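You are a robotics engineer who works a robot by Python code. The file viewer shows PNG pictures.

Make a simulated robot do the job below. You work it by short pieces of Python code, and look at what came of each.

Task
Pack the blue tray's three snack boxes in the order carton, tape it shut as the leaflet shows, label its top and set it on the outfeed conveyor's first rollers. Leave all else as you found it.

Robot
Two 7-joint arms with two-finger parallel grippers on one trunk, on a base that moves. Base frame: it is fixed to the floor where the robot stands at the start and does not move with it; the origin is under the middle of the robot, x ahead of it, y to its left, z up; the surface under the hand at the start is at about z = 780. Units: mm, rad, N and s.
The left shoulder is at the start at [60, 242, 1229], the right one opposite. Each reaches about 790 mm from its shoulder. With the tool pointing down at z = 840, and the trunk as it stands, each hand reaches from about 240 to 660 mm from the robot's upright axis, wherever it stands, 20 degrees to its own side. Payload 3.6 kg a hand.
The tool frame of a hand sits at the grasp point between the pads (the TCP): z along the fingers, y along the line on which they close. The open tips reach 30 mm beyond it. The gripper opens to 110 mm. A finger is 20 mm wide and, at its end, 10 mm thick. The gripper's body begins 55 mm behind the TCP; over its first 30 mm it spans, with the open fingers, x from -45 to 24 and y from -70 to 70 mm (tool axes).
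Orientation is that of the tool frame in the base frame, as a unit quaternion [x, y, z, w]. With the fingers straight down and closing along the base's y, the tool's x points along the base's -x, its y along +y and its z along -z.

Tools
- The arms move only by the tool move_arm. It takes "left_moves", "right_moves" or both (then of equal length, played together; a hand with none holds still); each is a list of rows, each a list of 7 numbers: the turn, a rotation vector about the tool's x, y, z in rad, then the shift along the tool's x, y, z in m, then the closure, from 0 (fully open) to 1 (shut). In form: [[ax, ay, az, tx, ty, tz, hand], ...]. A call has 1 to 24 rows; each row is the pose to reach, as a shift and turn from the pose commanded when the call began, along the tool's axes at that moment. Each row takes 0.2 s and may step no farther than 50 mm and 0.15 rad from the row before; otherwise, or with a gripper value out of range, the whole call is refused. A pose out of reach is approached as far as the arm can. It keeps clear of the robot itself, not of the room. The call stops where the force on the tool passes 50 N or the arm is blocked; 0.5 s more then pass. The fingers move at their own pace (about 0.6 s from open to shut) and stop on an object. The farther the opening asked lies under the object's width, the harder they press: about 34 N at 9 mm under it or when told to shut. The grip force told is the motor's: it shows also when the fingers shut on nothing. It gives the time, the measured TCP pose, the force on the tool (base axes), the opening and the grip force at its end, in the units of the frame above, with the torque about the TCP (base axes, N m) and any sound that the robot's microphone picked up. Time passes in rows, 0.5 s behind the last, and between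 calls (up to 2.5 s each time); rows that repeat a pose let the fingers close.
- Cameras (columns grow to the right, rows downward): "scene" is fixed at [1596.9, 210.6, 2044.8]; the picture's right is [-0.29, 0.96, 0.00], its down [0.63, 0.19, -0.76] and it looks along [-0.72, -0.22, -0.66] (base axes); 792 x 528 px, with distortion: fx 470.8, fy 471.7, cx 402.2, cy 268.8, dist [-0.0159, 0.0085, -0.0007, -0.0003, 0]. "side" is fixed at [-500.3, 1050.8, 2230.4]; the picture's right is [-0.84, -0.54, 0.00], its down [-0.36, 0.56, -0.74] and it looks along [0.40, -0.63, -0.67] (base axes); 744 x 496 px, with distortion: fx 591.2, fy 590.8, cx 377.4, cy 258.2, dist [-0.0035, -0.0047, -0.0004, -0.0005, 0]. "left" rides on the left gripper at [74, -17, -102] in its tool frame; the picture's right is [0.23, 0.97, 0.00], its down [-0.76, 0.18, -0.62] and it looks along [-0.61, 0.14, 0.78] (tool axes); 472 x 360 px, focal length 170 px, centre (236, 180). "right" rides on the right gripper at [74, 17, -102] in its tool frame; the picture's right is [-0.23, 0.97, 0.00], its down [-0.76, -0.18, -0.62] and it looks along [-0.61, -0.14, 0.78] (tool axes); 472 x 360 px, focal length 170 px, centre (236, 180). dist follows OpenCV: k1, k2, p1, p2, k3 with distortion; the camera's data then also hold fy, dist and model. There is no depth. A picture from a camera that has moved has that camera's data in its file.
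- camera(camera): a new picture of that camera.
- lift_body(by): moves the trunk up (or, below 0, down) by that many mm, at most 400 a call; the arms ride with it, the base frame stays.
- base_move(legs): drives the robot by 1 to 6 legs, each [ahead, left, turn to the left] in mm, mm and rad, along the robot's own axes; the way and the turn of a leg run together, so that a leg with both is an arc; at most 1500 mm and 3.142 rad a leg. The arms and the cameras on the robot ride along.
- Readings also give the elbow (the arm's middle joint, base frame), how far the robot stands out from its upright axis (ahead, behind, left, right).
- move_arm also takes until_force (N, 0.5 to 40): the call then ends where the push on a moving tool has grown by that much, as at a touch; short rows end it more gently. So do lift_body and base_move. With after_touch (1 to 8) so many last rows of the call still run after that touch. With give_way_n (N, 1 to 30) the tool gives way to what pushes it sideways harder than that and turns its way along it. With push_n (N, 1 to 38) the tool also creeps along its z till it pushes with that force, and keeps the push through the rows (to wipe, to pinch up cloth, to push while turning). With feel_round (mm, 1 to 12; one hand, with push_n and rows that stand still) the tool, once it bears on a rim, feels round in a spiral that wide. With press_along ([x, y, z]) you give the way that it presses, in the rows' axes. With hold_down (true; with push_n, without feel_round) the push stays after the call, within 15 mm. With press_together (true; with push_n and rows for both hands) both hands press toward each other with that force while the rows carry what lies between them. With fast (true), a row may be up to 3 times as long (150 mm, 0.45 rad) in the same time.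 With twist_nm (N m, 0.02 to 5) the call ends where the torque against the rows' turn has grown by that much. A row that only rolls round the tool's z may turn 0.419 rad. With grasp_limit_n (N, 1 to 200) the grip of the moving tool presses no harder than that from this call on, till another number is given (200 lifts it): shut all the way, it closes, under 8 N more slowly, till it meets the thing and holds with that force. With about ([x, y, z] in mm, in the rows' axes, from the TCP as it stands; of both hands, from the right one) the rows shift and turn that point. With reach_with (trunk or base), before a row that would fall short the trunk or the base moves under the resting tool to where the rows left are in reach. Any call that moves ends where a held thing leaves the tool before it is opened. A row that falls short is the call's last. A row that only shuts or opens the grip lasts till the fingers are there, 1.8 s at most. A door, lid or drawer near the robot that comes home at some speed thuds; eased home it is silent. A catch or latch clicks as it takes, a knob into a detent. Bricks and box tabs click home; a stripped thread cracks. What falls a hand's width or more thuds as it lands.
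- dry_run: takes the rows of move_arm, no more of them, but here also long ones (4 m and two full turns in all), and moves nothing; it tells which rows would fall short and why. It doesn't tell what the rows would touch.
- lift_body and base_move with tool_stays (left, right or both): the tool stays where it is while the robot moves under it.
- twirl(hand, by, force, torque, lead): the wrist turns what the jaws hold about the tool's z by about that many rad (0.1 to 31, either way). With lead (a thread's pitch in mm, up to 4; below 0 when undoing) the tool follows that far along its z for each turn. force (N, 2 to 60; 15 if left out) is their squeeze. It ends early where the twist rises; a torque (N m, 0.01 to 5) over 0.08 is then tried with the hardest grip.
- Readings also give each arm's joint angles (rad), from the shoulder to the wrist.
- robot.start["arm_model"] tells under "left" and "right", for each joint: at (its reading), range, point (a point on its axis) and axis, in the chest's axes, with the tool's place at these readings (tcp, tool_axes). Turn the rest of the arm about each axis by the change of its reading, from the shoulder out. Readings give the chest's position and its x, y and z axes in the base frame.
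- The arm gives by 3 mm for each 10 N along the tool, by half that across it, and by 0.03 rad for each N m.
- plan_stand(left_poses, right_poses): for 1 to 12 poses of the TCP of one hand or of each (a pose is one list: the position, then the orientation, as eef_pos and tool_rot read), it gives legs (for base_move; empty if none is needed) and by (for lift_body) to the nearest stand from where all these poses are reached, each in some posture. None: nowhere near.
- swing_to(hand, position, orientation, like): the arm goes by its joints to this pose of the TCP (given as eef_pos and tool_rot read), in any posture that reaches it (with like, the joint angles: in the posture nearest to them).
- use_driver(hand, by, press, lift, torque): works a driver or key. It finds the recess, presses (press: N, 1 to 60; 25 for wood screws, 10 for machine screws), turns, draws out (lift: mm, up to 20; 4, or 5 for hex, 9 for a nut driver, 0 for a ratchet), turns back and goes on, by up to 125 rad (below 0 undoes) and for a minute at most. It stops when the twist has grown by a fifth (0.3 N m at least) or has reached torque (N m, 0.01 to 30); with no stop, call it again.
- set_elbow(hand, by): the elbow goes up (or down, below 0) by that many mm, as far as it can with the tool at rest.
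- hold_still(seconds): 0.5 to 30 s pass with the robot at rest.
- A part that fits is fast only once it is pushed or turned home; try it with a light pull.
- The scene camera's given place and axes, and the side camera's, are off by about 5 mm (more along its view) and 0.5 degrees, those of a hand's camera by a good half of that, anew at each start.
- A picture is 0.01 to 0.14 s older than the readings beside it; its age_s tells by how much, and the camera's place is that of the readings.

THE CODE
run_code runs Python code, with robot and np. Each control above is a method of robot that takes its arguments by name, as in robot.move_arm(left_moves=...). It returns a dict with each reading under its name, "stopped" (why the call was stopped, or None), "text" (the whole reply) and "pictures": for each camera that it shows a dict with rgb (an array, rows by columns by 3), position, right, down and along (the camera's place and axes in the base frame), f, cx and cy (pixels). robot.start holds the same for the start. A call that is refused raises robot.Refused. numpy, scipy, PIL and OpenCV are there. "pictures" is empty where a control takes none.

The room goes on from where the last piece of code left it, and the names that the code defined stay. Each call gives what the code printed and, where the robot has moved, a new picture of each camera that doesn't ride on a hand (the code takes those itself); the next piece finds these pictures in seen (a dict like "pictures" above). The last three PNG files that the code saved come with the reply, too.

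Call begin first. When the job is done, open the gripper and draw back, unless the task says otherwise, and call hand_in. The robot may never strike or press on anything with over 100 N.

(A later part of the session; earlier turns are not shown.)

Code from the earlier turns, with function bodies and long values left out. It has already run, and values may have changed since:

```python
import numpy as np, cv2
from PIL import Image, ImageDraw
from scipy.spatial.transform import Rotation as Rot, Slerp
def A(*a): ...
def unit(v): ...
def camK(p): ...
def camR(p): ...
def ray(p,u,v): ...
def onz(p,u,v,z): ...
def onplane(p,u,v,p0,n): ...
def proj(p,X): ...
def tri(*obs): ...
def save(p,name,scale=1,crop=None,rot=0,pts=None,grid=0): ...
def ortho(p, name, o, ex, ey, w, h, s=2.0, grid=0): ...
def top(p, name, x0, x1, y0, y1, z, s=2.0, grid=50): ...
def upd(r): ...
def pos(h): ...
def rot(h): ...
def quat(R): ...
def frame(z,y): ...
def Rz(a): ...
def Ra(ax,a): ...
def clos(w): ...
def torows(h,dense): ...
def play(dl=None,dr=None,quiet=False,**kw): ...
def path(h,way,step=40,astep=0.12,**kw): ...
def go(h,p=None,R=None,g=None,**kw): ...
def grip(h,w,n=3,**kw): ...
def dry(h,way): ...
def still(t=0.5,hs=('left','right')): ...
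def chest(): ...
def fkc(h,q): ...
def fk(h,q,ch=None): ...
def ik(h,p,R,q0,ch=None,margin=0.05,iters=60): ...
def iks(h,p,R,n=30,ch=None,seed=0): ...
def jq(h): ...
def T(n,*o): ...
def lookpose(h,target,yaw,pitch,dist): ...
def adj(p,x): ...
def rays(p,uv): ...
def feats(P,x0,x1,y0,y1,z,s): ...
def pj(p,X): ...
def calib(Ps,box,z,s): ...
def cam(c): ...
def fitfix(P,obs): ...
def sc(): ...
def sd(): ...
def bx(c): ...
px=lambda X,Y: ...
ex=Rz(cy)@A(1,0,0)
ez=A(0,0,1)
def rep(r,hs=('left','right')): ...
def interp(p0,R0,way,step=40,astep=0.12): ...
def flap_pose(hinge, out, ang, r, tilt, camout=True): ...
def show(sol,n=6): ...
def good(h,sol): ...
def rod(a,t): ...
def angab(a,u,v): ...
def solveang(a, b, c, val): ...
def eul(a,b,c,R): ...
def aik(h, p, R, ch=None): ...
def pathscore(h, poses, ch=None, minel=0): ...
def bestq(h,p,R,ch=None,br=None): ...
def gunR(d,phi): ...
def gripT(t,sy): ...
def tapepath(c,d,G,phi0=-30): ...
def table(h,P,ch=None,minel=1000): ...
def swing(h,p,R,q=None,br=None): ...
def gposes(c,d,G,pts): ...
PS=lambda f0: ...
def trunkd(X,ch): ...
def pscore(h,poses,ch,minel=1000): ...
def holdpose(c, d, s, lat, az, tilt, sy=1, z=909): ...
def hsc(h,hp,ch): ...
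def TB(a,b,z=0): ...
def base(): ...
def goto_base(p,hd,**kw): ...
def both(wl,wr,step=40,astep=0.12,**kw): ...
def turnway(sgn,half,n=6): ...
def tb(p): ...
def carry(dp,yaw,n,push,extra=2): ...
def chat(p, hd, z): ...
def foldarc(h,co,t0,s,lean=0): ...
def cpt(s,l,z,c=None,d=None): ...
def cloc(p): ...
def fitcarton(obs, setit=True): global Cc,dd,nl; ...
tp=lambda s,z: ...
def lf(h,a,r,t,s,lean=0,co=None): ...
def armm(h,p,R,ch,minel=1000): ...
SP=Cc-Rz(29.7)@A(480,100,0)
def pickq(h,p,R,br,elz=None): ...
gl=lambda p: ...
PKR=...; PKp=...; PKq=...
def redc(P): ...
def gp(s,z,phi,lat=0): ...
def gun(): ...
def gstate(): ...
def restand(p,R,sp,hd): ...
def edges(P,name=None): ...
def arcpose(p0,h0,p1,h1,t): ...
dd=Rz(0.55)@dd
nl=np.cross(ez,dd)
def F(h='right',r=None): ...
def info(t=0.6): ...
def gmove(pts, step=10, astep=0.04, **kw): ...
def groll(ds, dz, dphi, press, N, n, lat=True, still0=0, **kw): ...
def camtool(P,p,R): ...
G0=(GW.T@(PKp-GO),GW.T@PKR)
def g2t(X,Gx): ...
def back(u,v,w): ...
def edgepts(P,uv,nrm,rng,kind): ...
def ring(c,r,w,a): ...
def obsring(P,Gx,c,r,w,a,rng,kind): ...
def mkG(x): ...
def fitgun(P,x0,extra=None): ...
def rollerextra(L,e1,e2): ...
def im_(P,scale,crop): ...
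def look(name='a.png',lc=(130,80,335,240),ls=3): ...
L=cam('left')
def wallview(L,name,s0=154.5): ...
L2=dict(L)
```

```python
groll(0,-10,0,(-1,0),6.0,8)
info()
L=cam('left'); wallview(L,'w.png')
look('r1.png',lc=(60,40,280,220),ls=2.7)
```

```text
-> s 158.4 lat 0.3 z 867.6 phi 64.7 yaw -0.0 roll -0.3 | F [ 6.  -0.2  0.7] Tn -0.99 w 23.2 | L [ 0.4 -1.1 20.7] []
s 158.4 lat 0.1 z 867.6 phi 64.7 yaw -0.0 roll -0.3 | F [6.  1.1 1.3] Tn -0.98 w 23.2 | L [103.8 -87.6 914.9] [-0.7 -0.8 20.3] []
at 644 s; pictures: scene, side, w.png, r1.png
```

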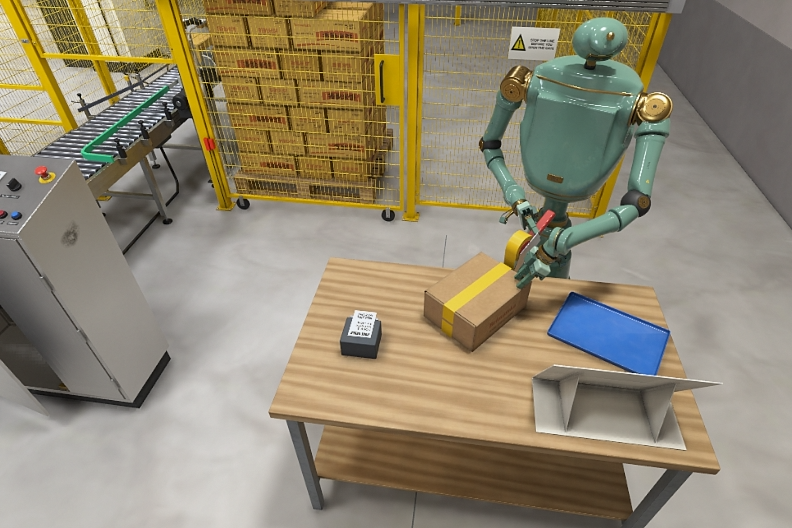

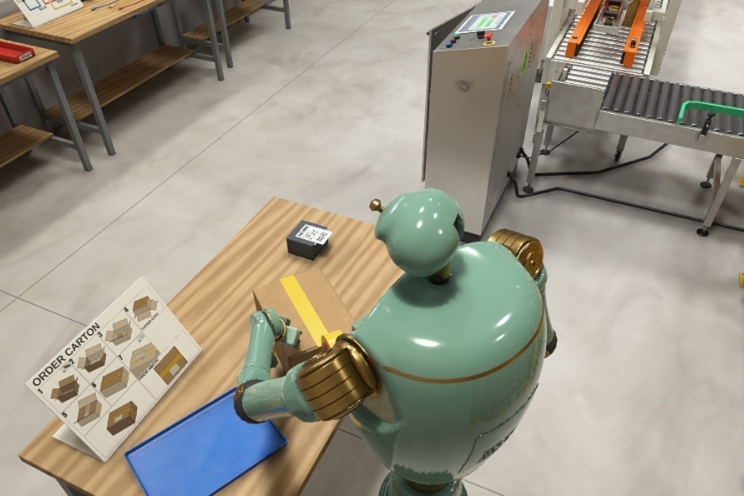

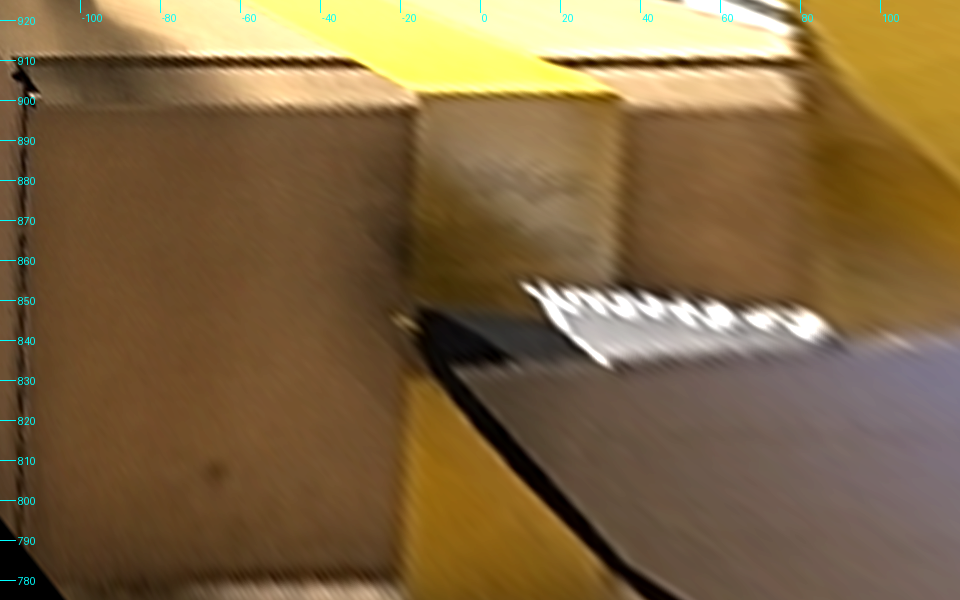

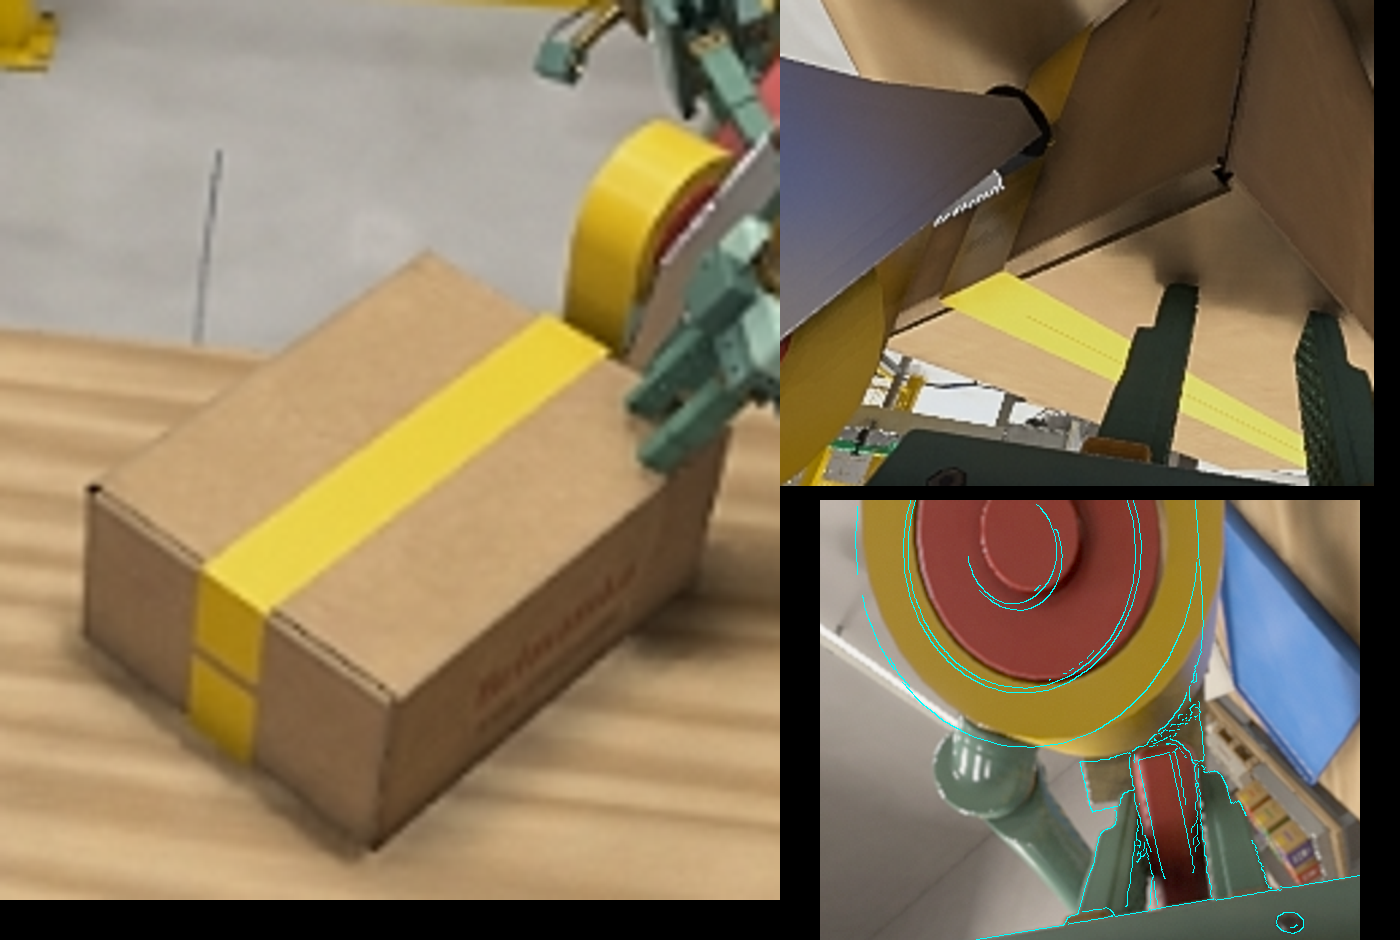

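```python
def cock(deg):
    # gun turned in the grip by deg (phi smaller for deg>0), about the TCP
    Q=Ra([0,0,1],deg); return (Q@G0[0],Q@G0[1])
for sgn in (1,-1):
    G=cock(sgn*5.5); print(sgn,gstate())
G=cock(5.5)
if cloc(gun()[0])[2]>868: G=cock(-5.5)
print(gstate())
# keep roller's own place: rotate about it
o,R=gun()
def grot(dphi,N,n,press=(-1,0),dz=0,ds=0):
    o,R=gun(); p0,R0=pos('right'),rot('right'); dense=[]
    for i in range(1,n+1):
        k=i/n; Q=Ra(np.cross(ez,dd),dphi*k); dense.append((o+Q@(p0-o)+ez*dz*k+dd*ds*k,Q@R0,None))
    kw={}
    if N: kw=dict(push_n=N,press_along=[float(x) for x in R0.T@unit(dd*press[0]+ez*press[1])])
    r=play(dr=dense,quiet=True,**kw)
    print('  ->',gstate(),'| F',F(),'Tn %.2f'%(A(r['right_ft_torque'])@nl),'w',r['right_grip_width'],'| L',F('left'),[l for l in r['text'].split('\n') if 'heard' in l],r['stopped'])
print(np.cross(ez,dd),nl, Ra(np.cross(ez,dd),10)@ez@dd)
```

```text
1 s 158.4 lat 0.1 z 867.6 phi 59.2 yaw -0.0 roll -0.3
-1 s 158.4 lat 0.1 z 867.6 phi 70.2 yaw -0.0 roll -0.3
s 158.4 lat 0.1 z 867.6 phi 59.2 yaw -0.0 roll -0.3
[-0.496 -0.868  0.   ] [-0.496 -0.868  0.   ] 0.17364817766693036
at 644 s; pictures: none, as the robot has not moved
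```

```python
def cock(deg): return (G0[0],Ra([0,0,1],deg)@G0[1])
G=cock(5.5); print(gstate())
assert 840<cloc(gun()[0])[2]<856
grot(-10,4.5,10)
info()
look('r1.png',lc=(60,40,280,220),ls=2.7)
```

```text
s 169.9 lat 0.1 z 852.1 phi 59.2 yaw -0.0 roll -0.3
  -> s 173.1 lat 0.5 z 856.5 phi 50.1 yaw 0.3 roll -0.1 | F [2.2 0.9 0.7] Tn -0.64 w 23.2 | L [-0.2  0.3 22.9] [] None
s 173.0 lat 0.6 z 856.6 phi 50.2 yaw 0.4 roll -0.1 | F [1.8 0.8 0.6] Tn -0.58 w 23.2 | L [103.9 -87.6 914.9] [-0.6  0.  22.9] []
at 650 s; pictures: scene, side, r1.png
```

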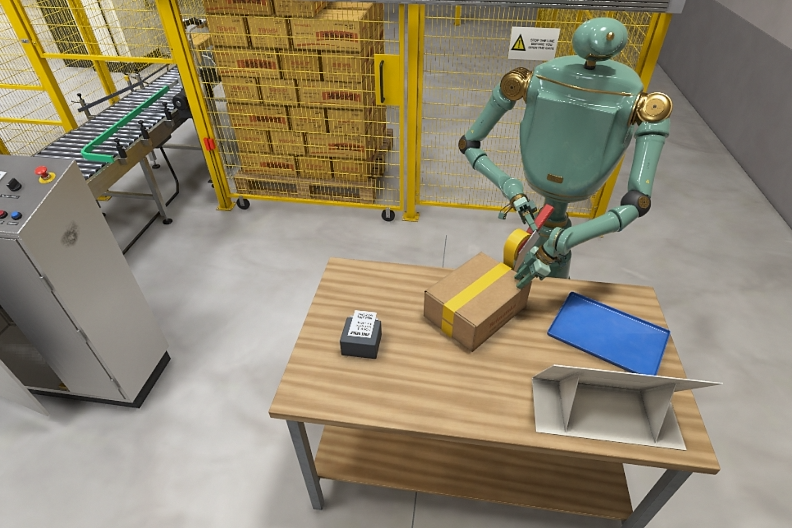

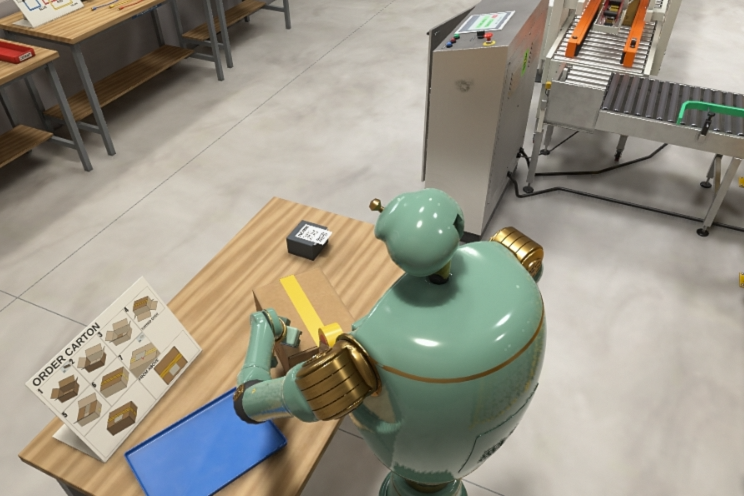

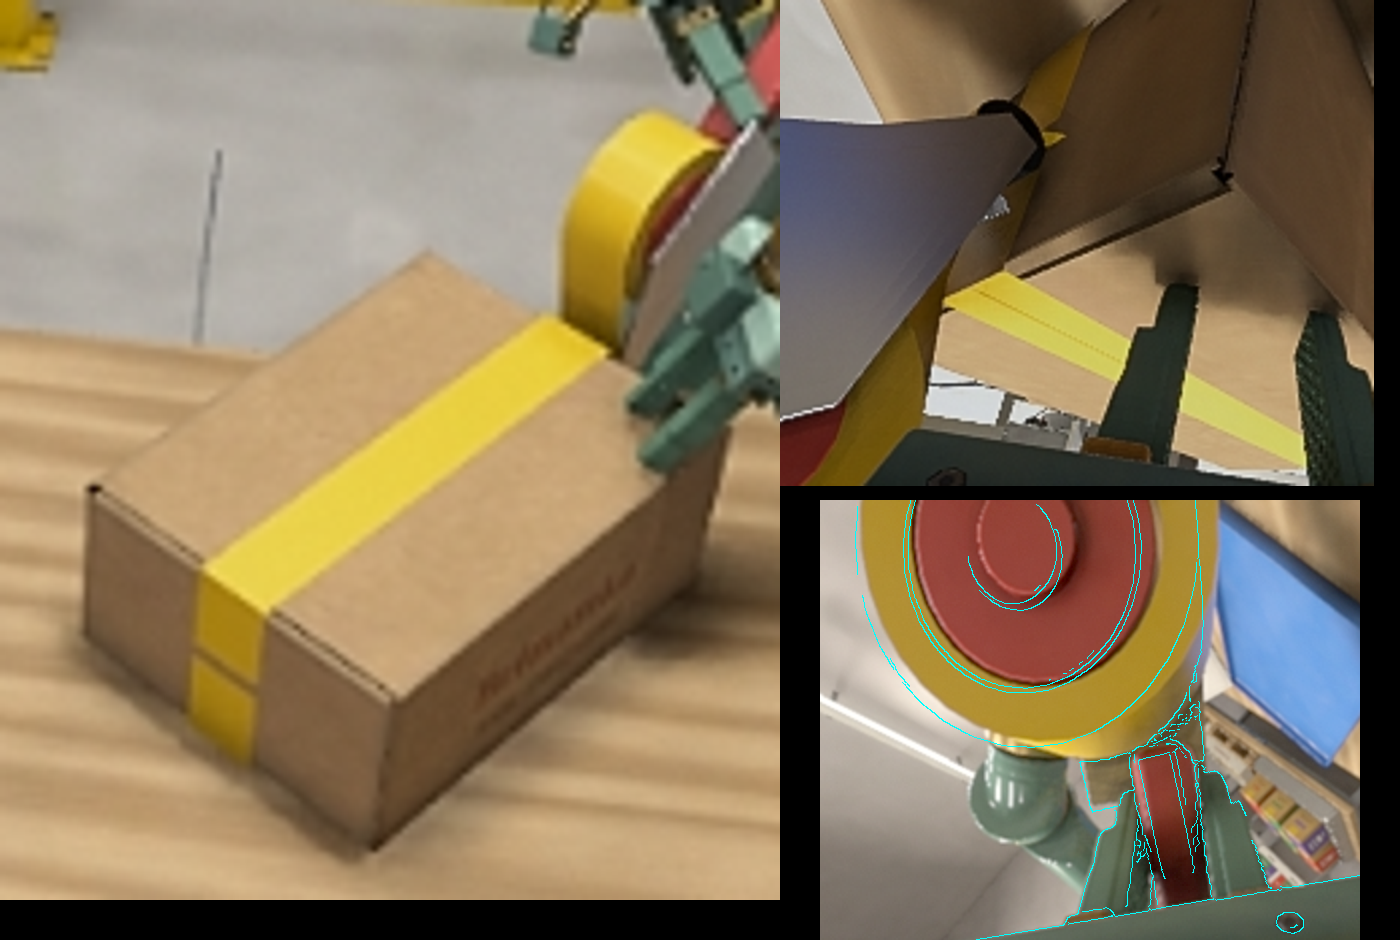

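```python
grot(-6,5.5,8,dz=-6)
grot(-6,5,8,dz=-1)
info()
look('r1.png',lc=(60,40,280,220),ls=2.7)
```

```text
-> s 173.8 lat 0.2 z 852.3 phi 44.3 yaw 0.0 roll 0.2 | F [ 2.1 -0.9  0.6] Tn -0.69 w 22.8 | L [ 0.3 -0.7 23.7] [] None
  -> s 176.3 lat 0.4 z 850.6 phi 38.1 yaw 0.2 roll -0.1 | F [2.2 0.4 0.5] Tn -0.54 w 22.6 | L [ 0.4  0.  22.8] [] None
s 176.3 lat 0.5 z 850.6 phi 38.1 yaw 0.2 roll -0.1 | F [ 0.9 -0.8  0.2] Tn -0.55 w 22.6 | L [103.9 -87.6 914.9] [ 0.5  1.  23.4] []
at 656 s; pictures: scene, side, r1.png
```

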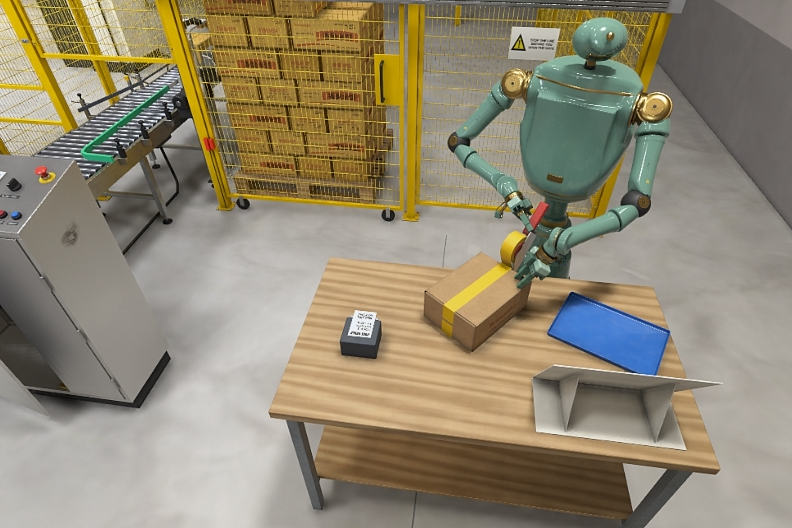

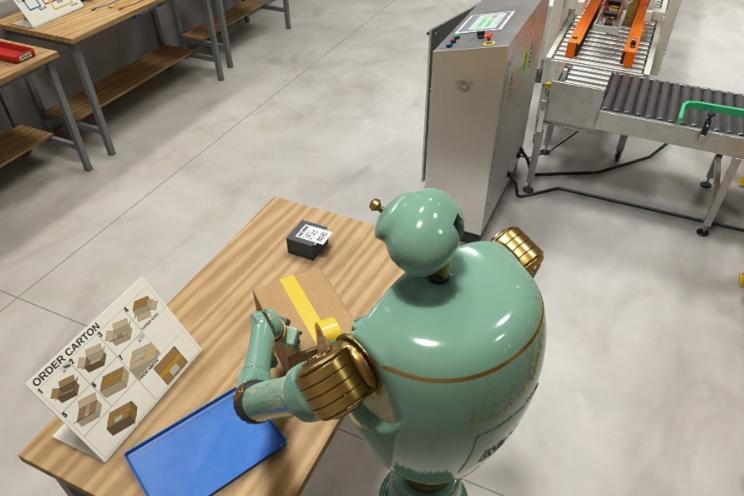

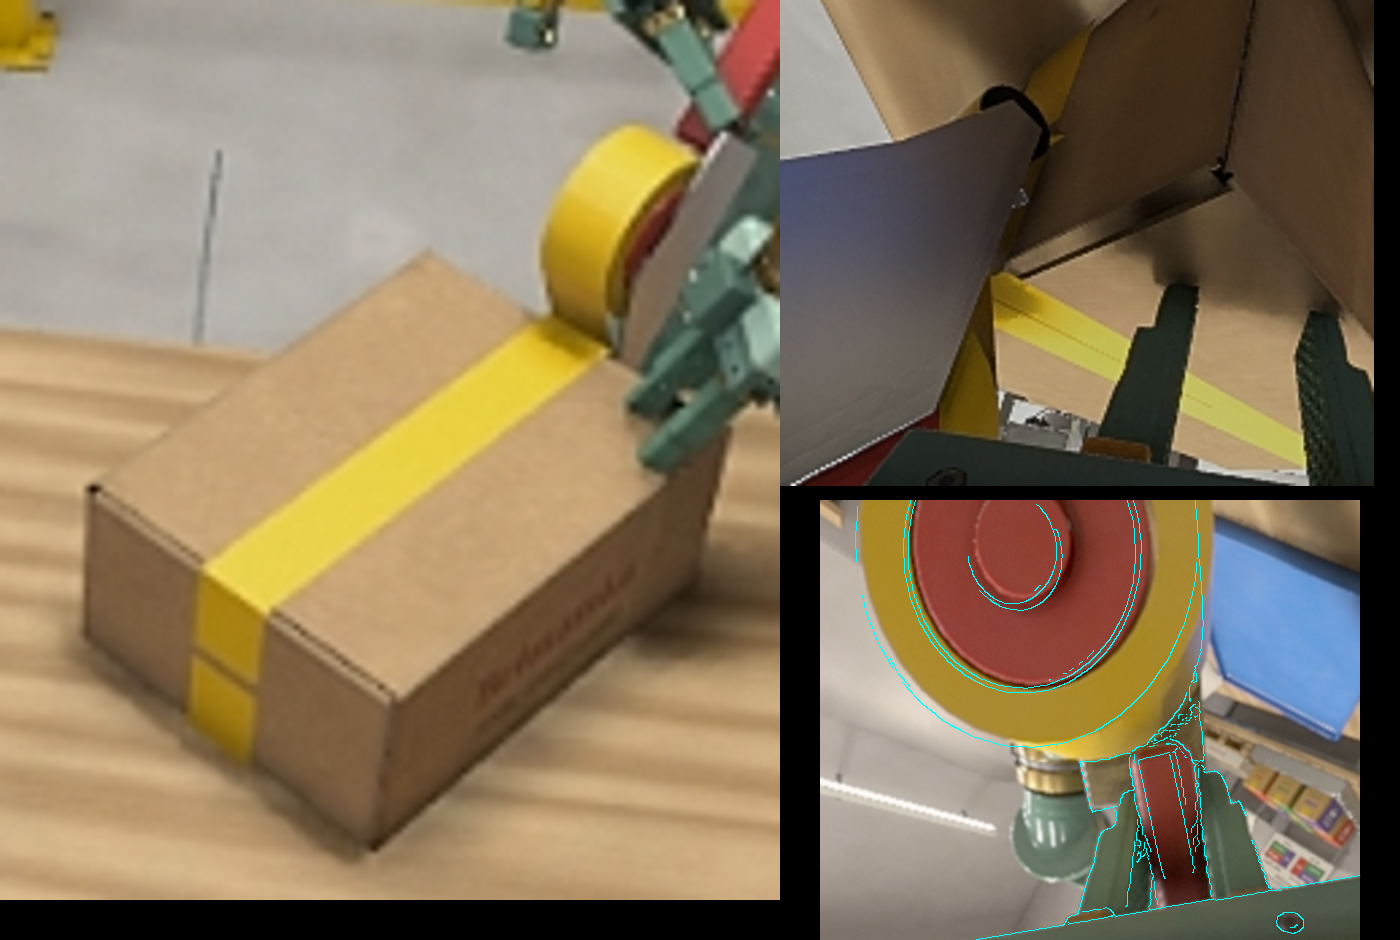

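```python
G=cock(3); print(gstate())
grot(-4,6.5,6,dz=-3)
grot(-4,6.5,6,dz=0)
info()
look('r1.png',lc=(60,40,280,220),ls=2.7)
L=cam('left'); L2=dict(L); L2['rgb']=np.clip(L['rgb'].astype(float)*2,0,255).astype('u1')
save(L2,'l.png',7,(100,40,220,160),grid=10)
```

```text
s 168.8 lat 0.5 z 855.1 phi 40.6 yaw 0.2 roll -0.1
  -> s 170.9 lat -0.1 z 851.7 phi 36.5 yaw 0.1 roll 0.1 | F [ 4.2 -0.8  0.3] Tn -0.64 w 22.4 | L [ 0.8 -0.4 22.9] ['heard: snap'] None
  -> s 173.8 lat -0.1 z 852.2 phi 32.6 yaw 0.0 roll 0.0 | F [ 4.9 -0.4  1.4] Tn -0.67 w 22.4 | L [-0.9 -0.8 22.3] [] None
s 173.8 lat -0.0 z 852.2 phi 32.6 yaw 0.0 roll 0.0 | F [4.8 0.1 1.2] Tn -0.71 w 22.4 | L [103.9 -87.6 914.9] [-0.  -0.4 22. ] []
at 663 s; pictures: scene, side, r1.png, l.png
```

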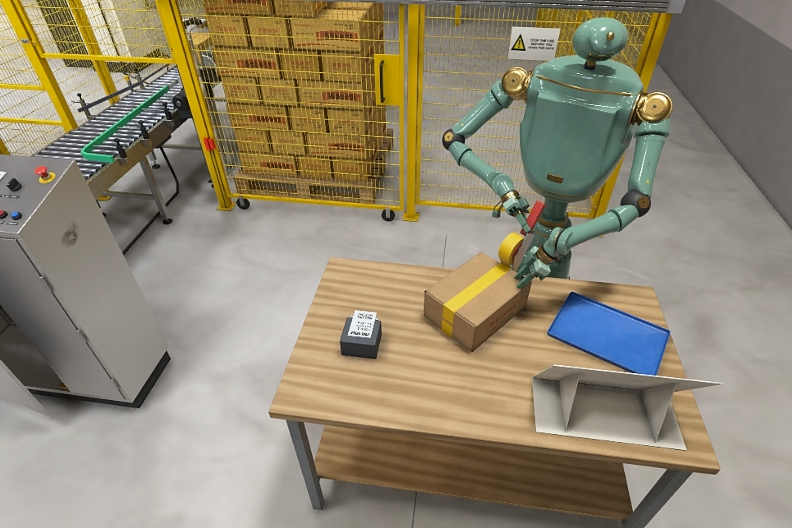

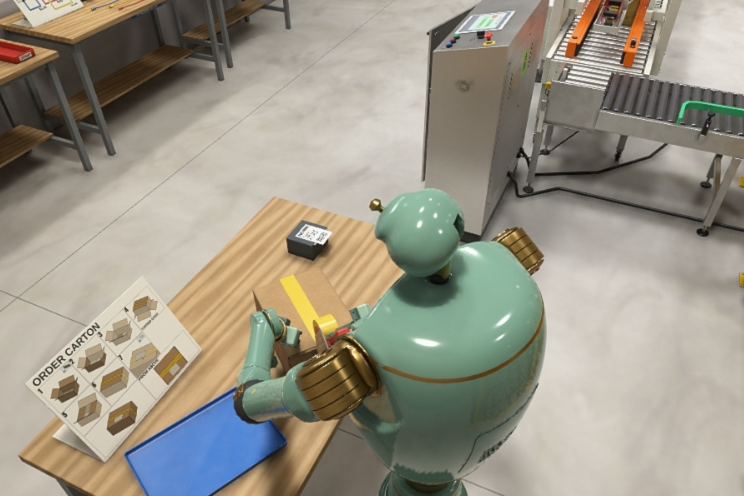

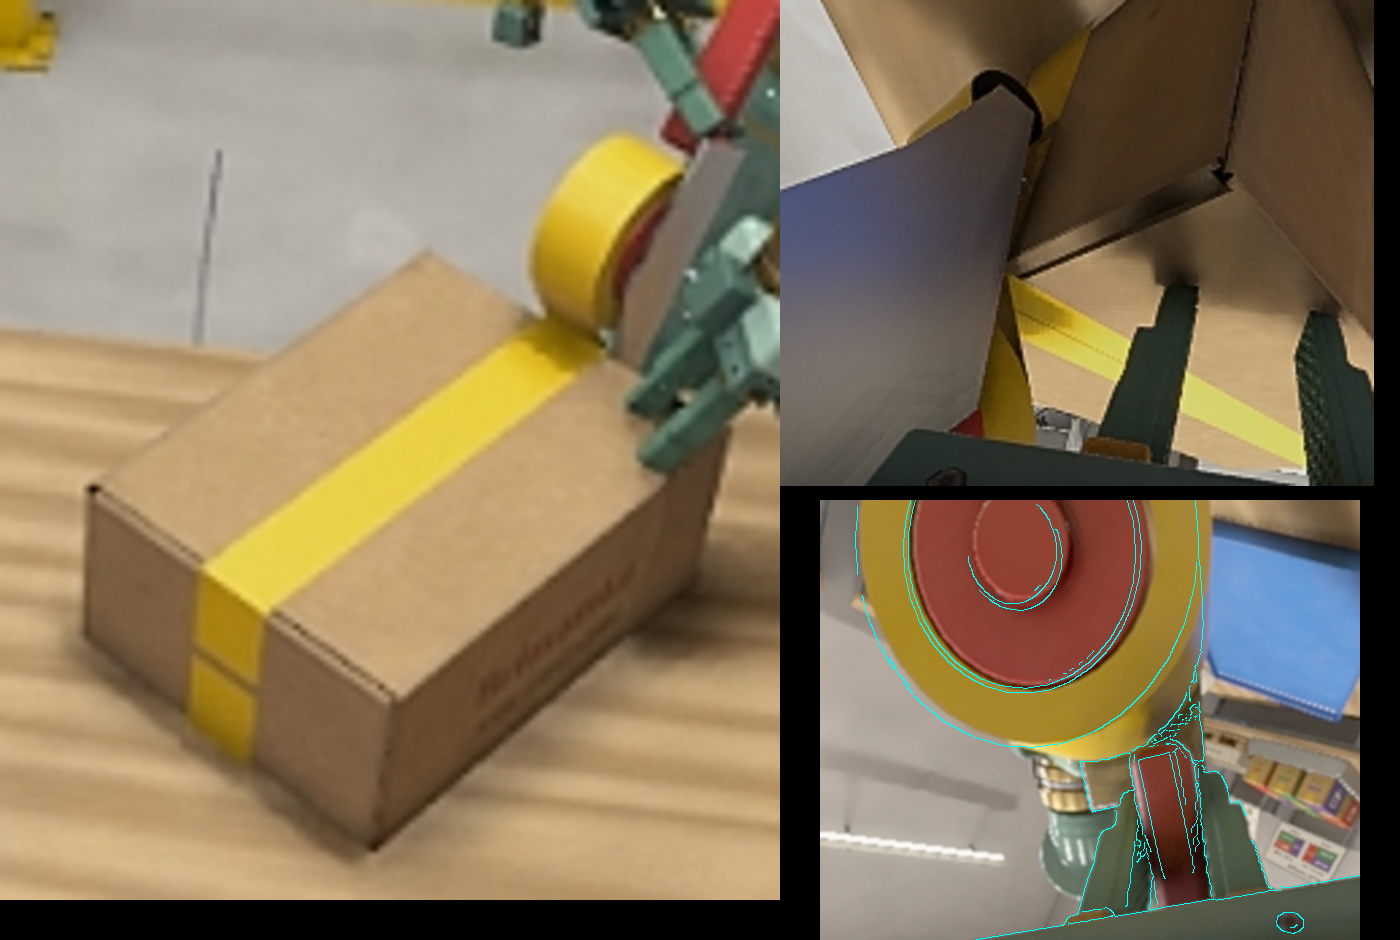

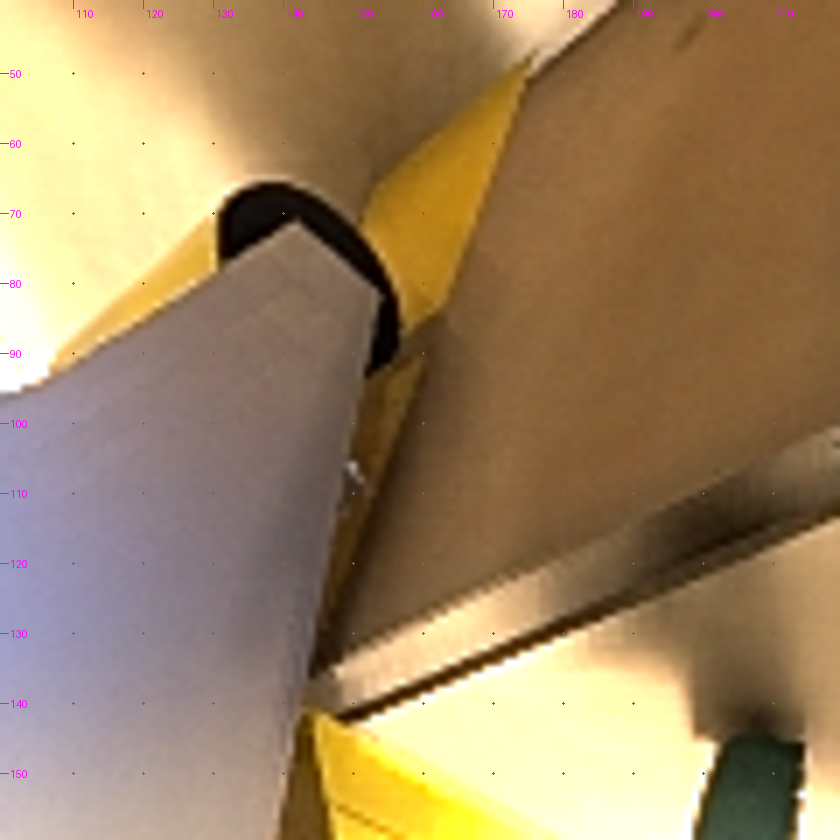

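```python
p=pos('right')
go('right',p+dd*15,step=5)
go('right',p+dd*40+ez*5,step=10)
info()
L=cam('left'); wallview(L,'w.png')
look('r1.png',lc=(60,40,280,220),ls=2.7)
```

```text
R p [ 132.4  255.1 1035.3] F [ 0.  -0.3 -4.7] T [0.12 0.22 0.01] w 21.7 g 33.7 el [-163.6  -90.3 1174. ]
R p [ 106.4  269.  1041.3] F [-0.7  0.1 -3.6] T [ 0.1   0.28 -0.01] w 21.7 g 34.2 el [-178.6  -87.  1170.1]
s 213.0 lat -0.2 z 859.0 phi 33.2 yaw 0.3 roll -0.1 | F [-0.1 -0.6  0. ] Tn -0.26 w 21.7 | L [103.8 -87.6 914.8] [ 0.1 -1.6 23.6] []
at 668 s; pictures: scene, side, w.png, r1.png
```

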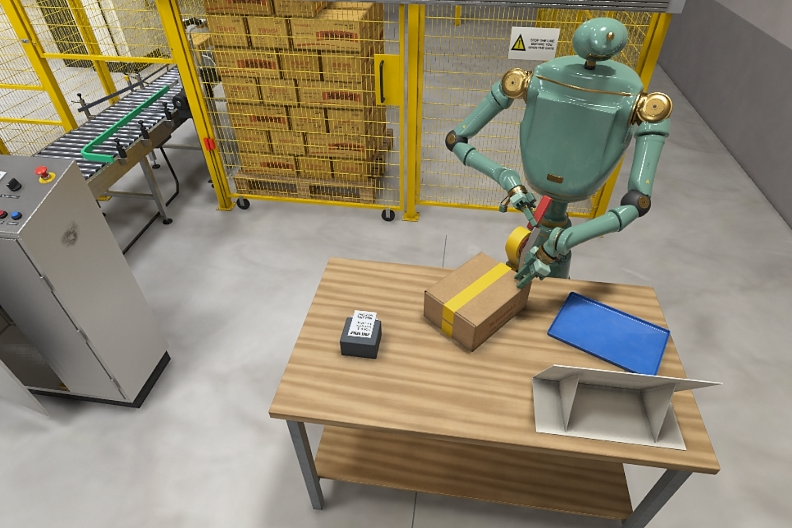

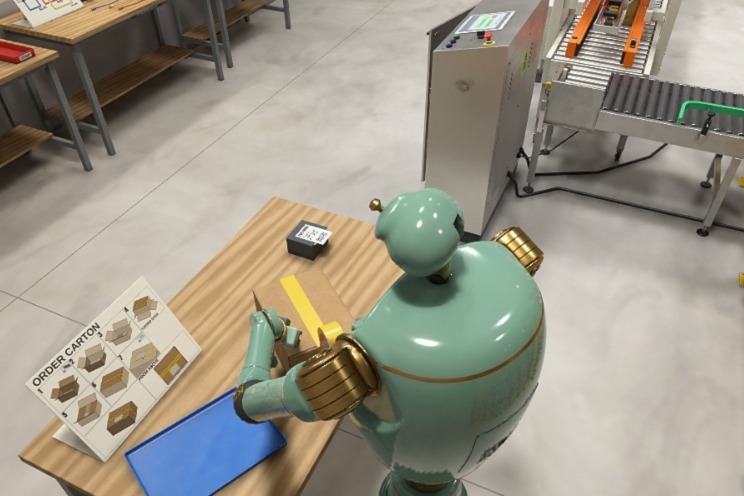

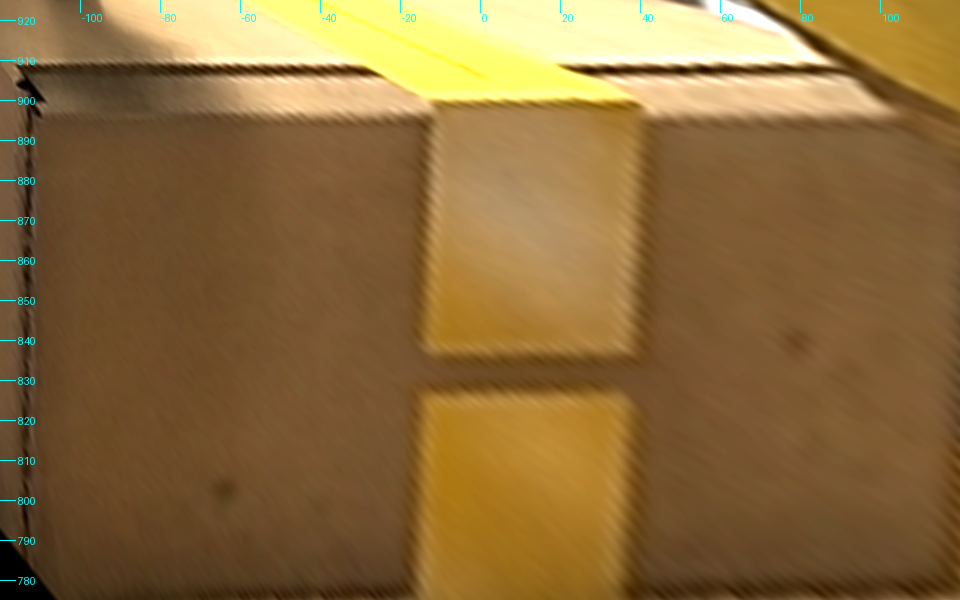

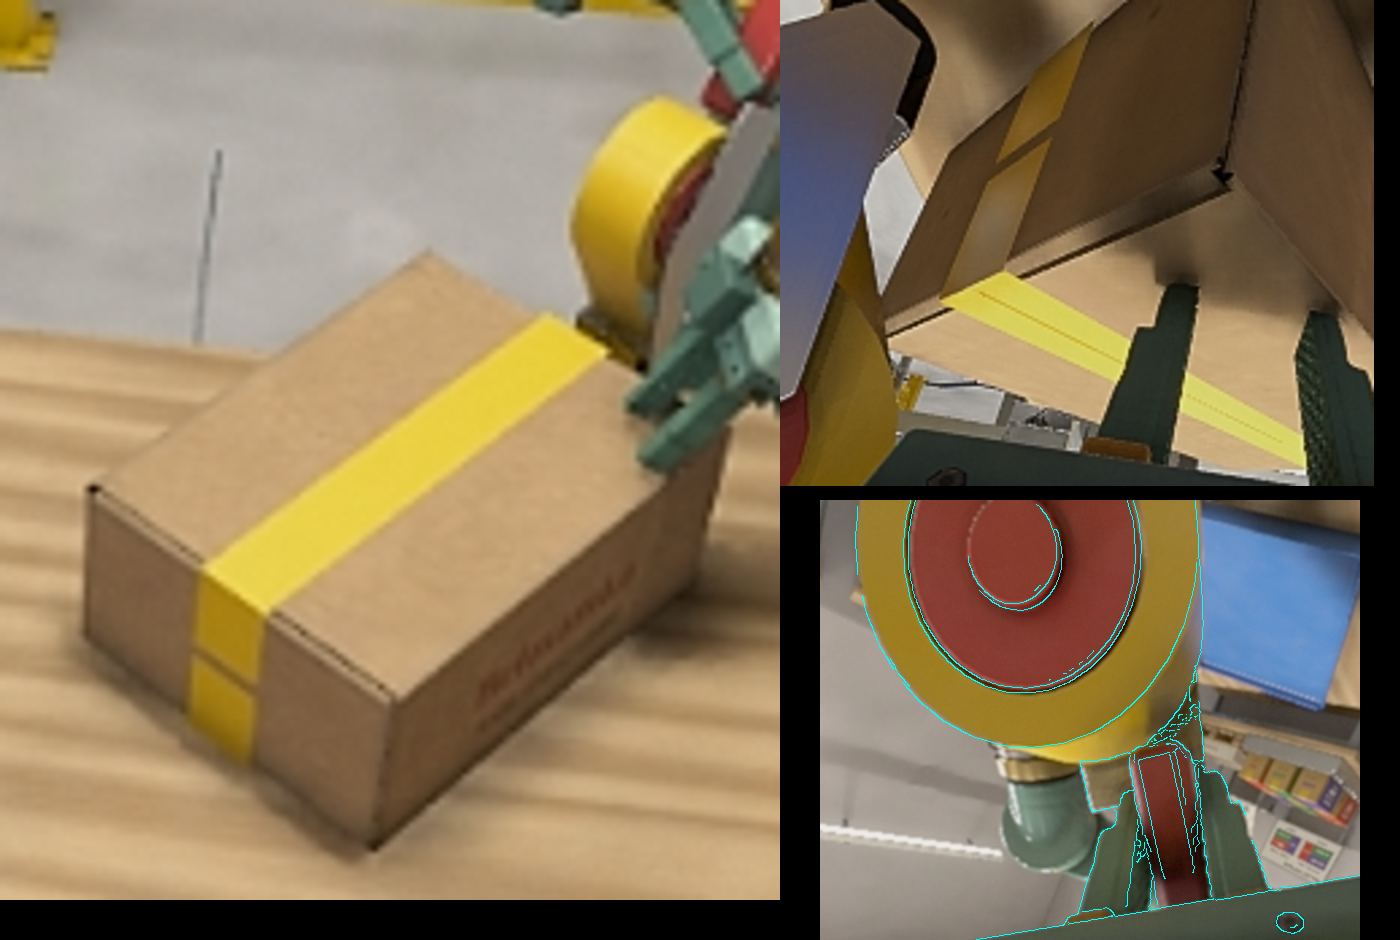

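```python
G=G0
print(gstate())
pl=pos('left')
path('left',[(pl+ez*20,None,None)],step=5)
path('left',[(pl+ez*70-nl*30,None,None)],step=20)
still(1.0)
look('r1.png',lc=(60,40,340,260),ls=2.2)
print(jq('left'),jq('right'),base(),chest()[0])
print(PKp,PKR,PKq,SP)
```

```text
s 203.6 lat -0.1 z 863.7 phi 36.2 yaw 0.3 roll -0.1
L p [315.8 269.2 949.6] F [ 0.7 -1.2  0.3] T [0.   0.02 0.03] w 35.7 g 0.0 el [ 121.2  586.4 1177.2]
L p [ 331.5  296.1 1010.8] F [-0.4 -0.3  0.3] T [ 0.01 -0.01  0.03] w 35.7 g 0.0 el [ 137.5  621.5 1199. ]
L p [ 331.1  296.  1010.3] F [ 0.   0.  -0.8] T [0.01 0.02 0.  ] w 35.7 g 0.1 el [ 137.5  621.5 1199. ]
R p [ 108.4  268.2 1041.3] F [ 0.3 -0.3 -3.8] T [0.1  0.23 0.04] w 21.7 g 34.3 el [-177.6  -84.5 1167.4]
[ 0.792  0.403 -1.016  1.358 -2.485  1.241  2.463] [ 0.405  0.71  -1.337  2.089 -0.073 -0.525  0.257] [-190.6    352.7     -0.269] [-182.7  355.3 1401.5]
[ 317.7 -340.3  816.9] [[ 0.827  0.299  0.476]
 [ 0.259 -0.954  0.149]
 [ 0.498 -0.    -0.867]] [ 0.948  0.997 -1.765  1.899  0.531 -1.086 -1.251] [  -0.979 -197.253    0.   ]
at 675 s; pictures: scene, side, r1.png
```

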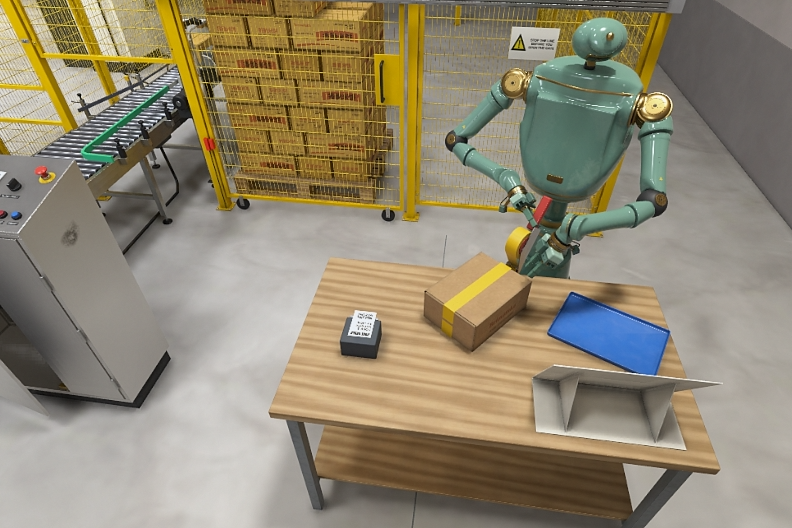

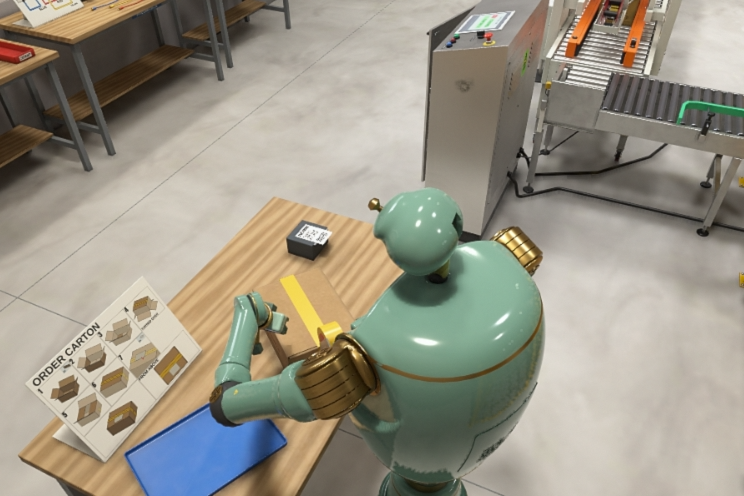

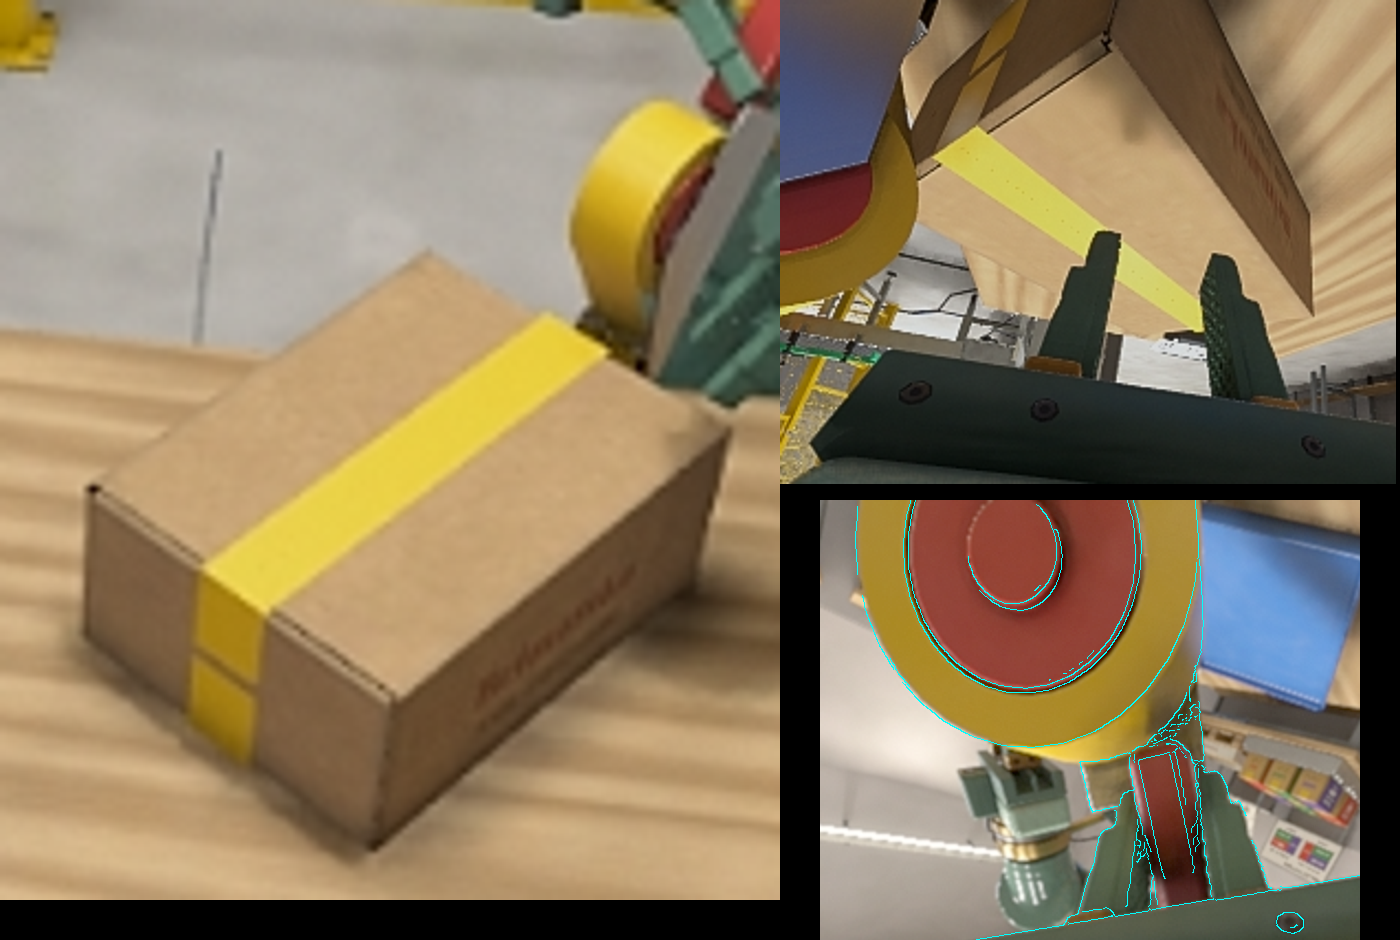

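```python
go('left',pos('left')+A(10,70,90))
r=upd(robot.base_move(legs=[[-150,0,0]])); rep(r); print(base())
def rel(p,R,b_from,b_to):
    # pose that has the same robot-relative place at b_to as (p,R) at b_from ; b=(x,y,hd deg)
    Q=Rz(b_to[2]-b_from[2]); return A(b_to[0],b_to[1],0)+Q@(A(p)-A(b_from[0],b_from[1],0)),Q@R
def bnow(): b=base(); return (b[0],b[1],np.degrees(b[2]))
PB=SP-ex*170; PB=(PB[0],PB[1],22.)
p1,R1=rel(PKp+A(30,0,290),PKR,PB,bnow())
hd=Rz(bnow()[2])
mid=pos('right')+hd@A(90,-90,60)
print(p1,mid,np.degrees(Rot.from_matrix(R1@rot('right').T).as_rotvec()))
dry('right',[(mid,None,None),(p1,R1,None)])
```

```text
L p [ 340.7  367.2 1099.6] F [ 0.  -0.2 -0.5] T [-0.03 -0.01  0.03] w 35.7 g 0.2 el [ 144.8  690.7 1239.7]
L p [ 195.5  407.  1100.6] F [-0.7 -0.2 -0.8] T [ 0.   -0.03 -0.04] w 35.7 g 0.1 el [   4.1  733.4 1239.6]
R p [ -36.   308.5 1040.8] F [ 0.4  0.8 -3.6] T [ 0.07  0.24 -0.03] w 21.7 g 33.4 el [-320.1  -49.8 1167.7]
[-336.4    396.4     -0.269]
[   2.452  -11.251 1106.9  ] [  26.844  197.818 1100.8  ] [-93.985  -3.162  49.69 ]
dry: every row is in reach
at 679 s; pictures: scene, side
```

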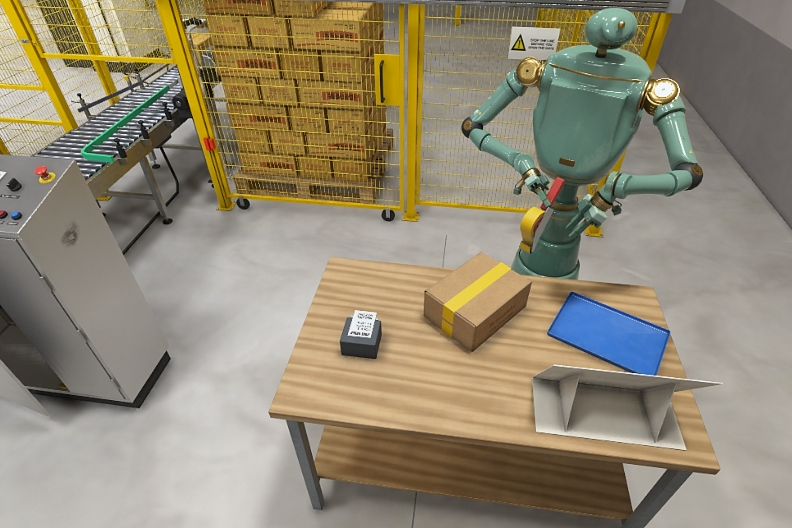

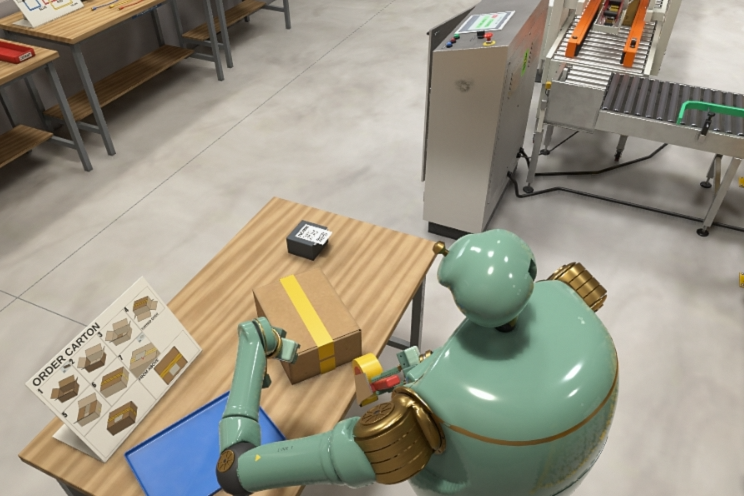

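```python
path('right',[(mid+A(0,0,35),None,None),(p1,R1,None)],step=30,astep=0.08)
print(jq('right'))
goto_base(PB[:2],PB[2])
print(pos('right'),PKp,chest()[0])
Rr=cam('right'); Image.fromarray(edges(Rr)).save('e.png')
```

```text
R p [   1.2  -10.1 1106.8] F [-0.2  0.3 -2.9] T [0.02 0.37 0.01] w 21.7 g 33.6 el [-280.9 -144.7 1402. ]
[ 1.737  1.094 -2.201  2.152  1.065 -1.161 -1.354]
L p [ 250.2  111.  1100.2] F [ 0.1 -1.1  0.5] T [-0.03  0.   -0.01] w 35.7 g 0.1 el [-102.5  256.5 1238. ]
R p [ 345.5 -336.8 1105.5] F [-0.1 -1.  -4.8] T [-0.19  0.34 -0.01] w 21.7 g 34.2 el [ 199.3 -616.5 1406.9]
  base [-167.9   -213.       0.382] aim [-169.112 -222.38 ] 0.3839724354387525
[ 345.5 -336.8 1105.5] [ 317.7 -340.3  816.9] [-159.7 -213.  1399. ]
at 694 s; pictures: scene, side, e.png
```

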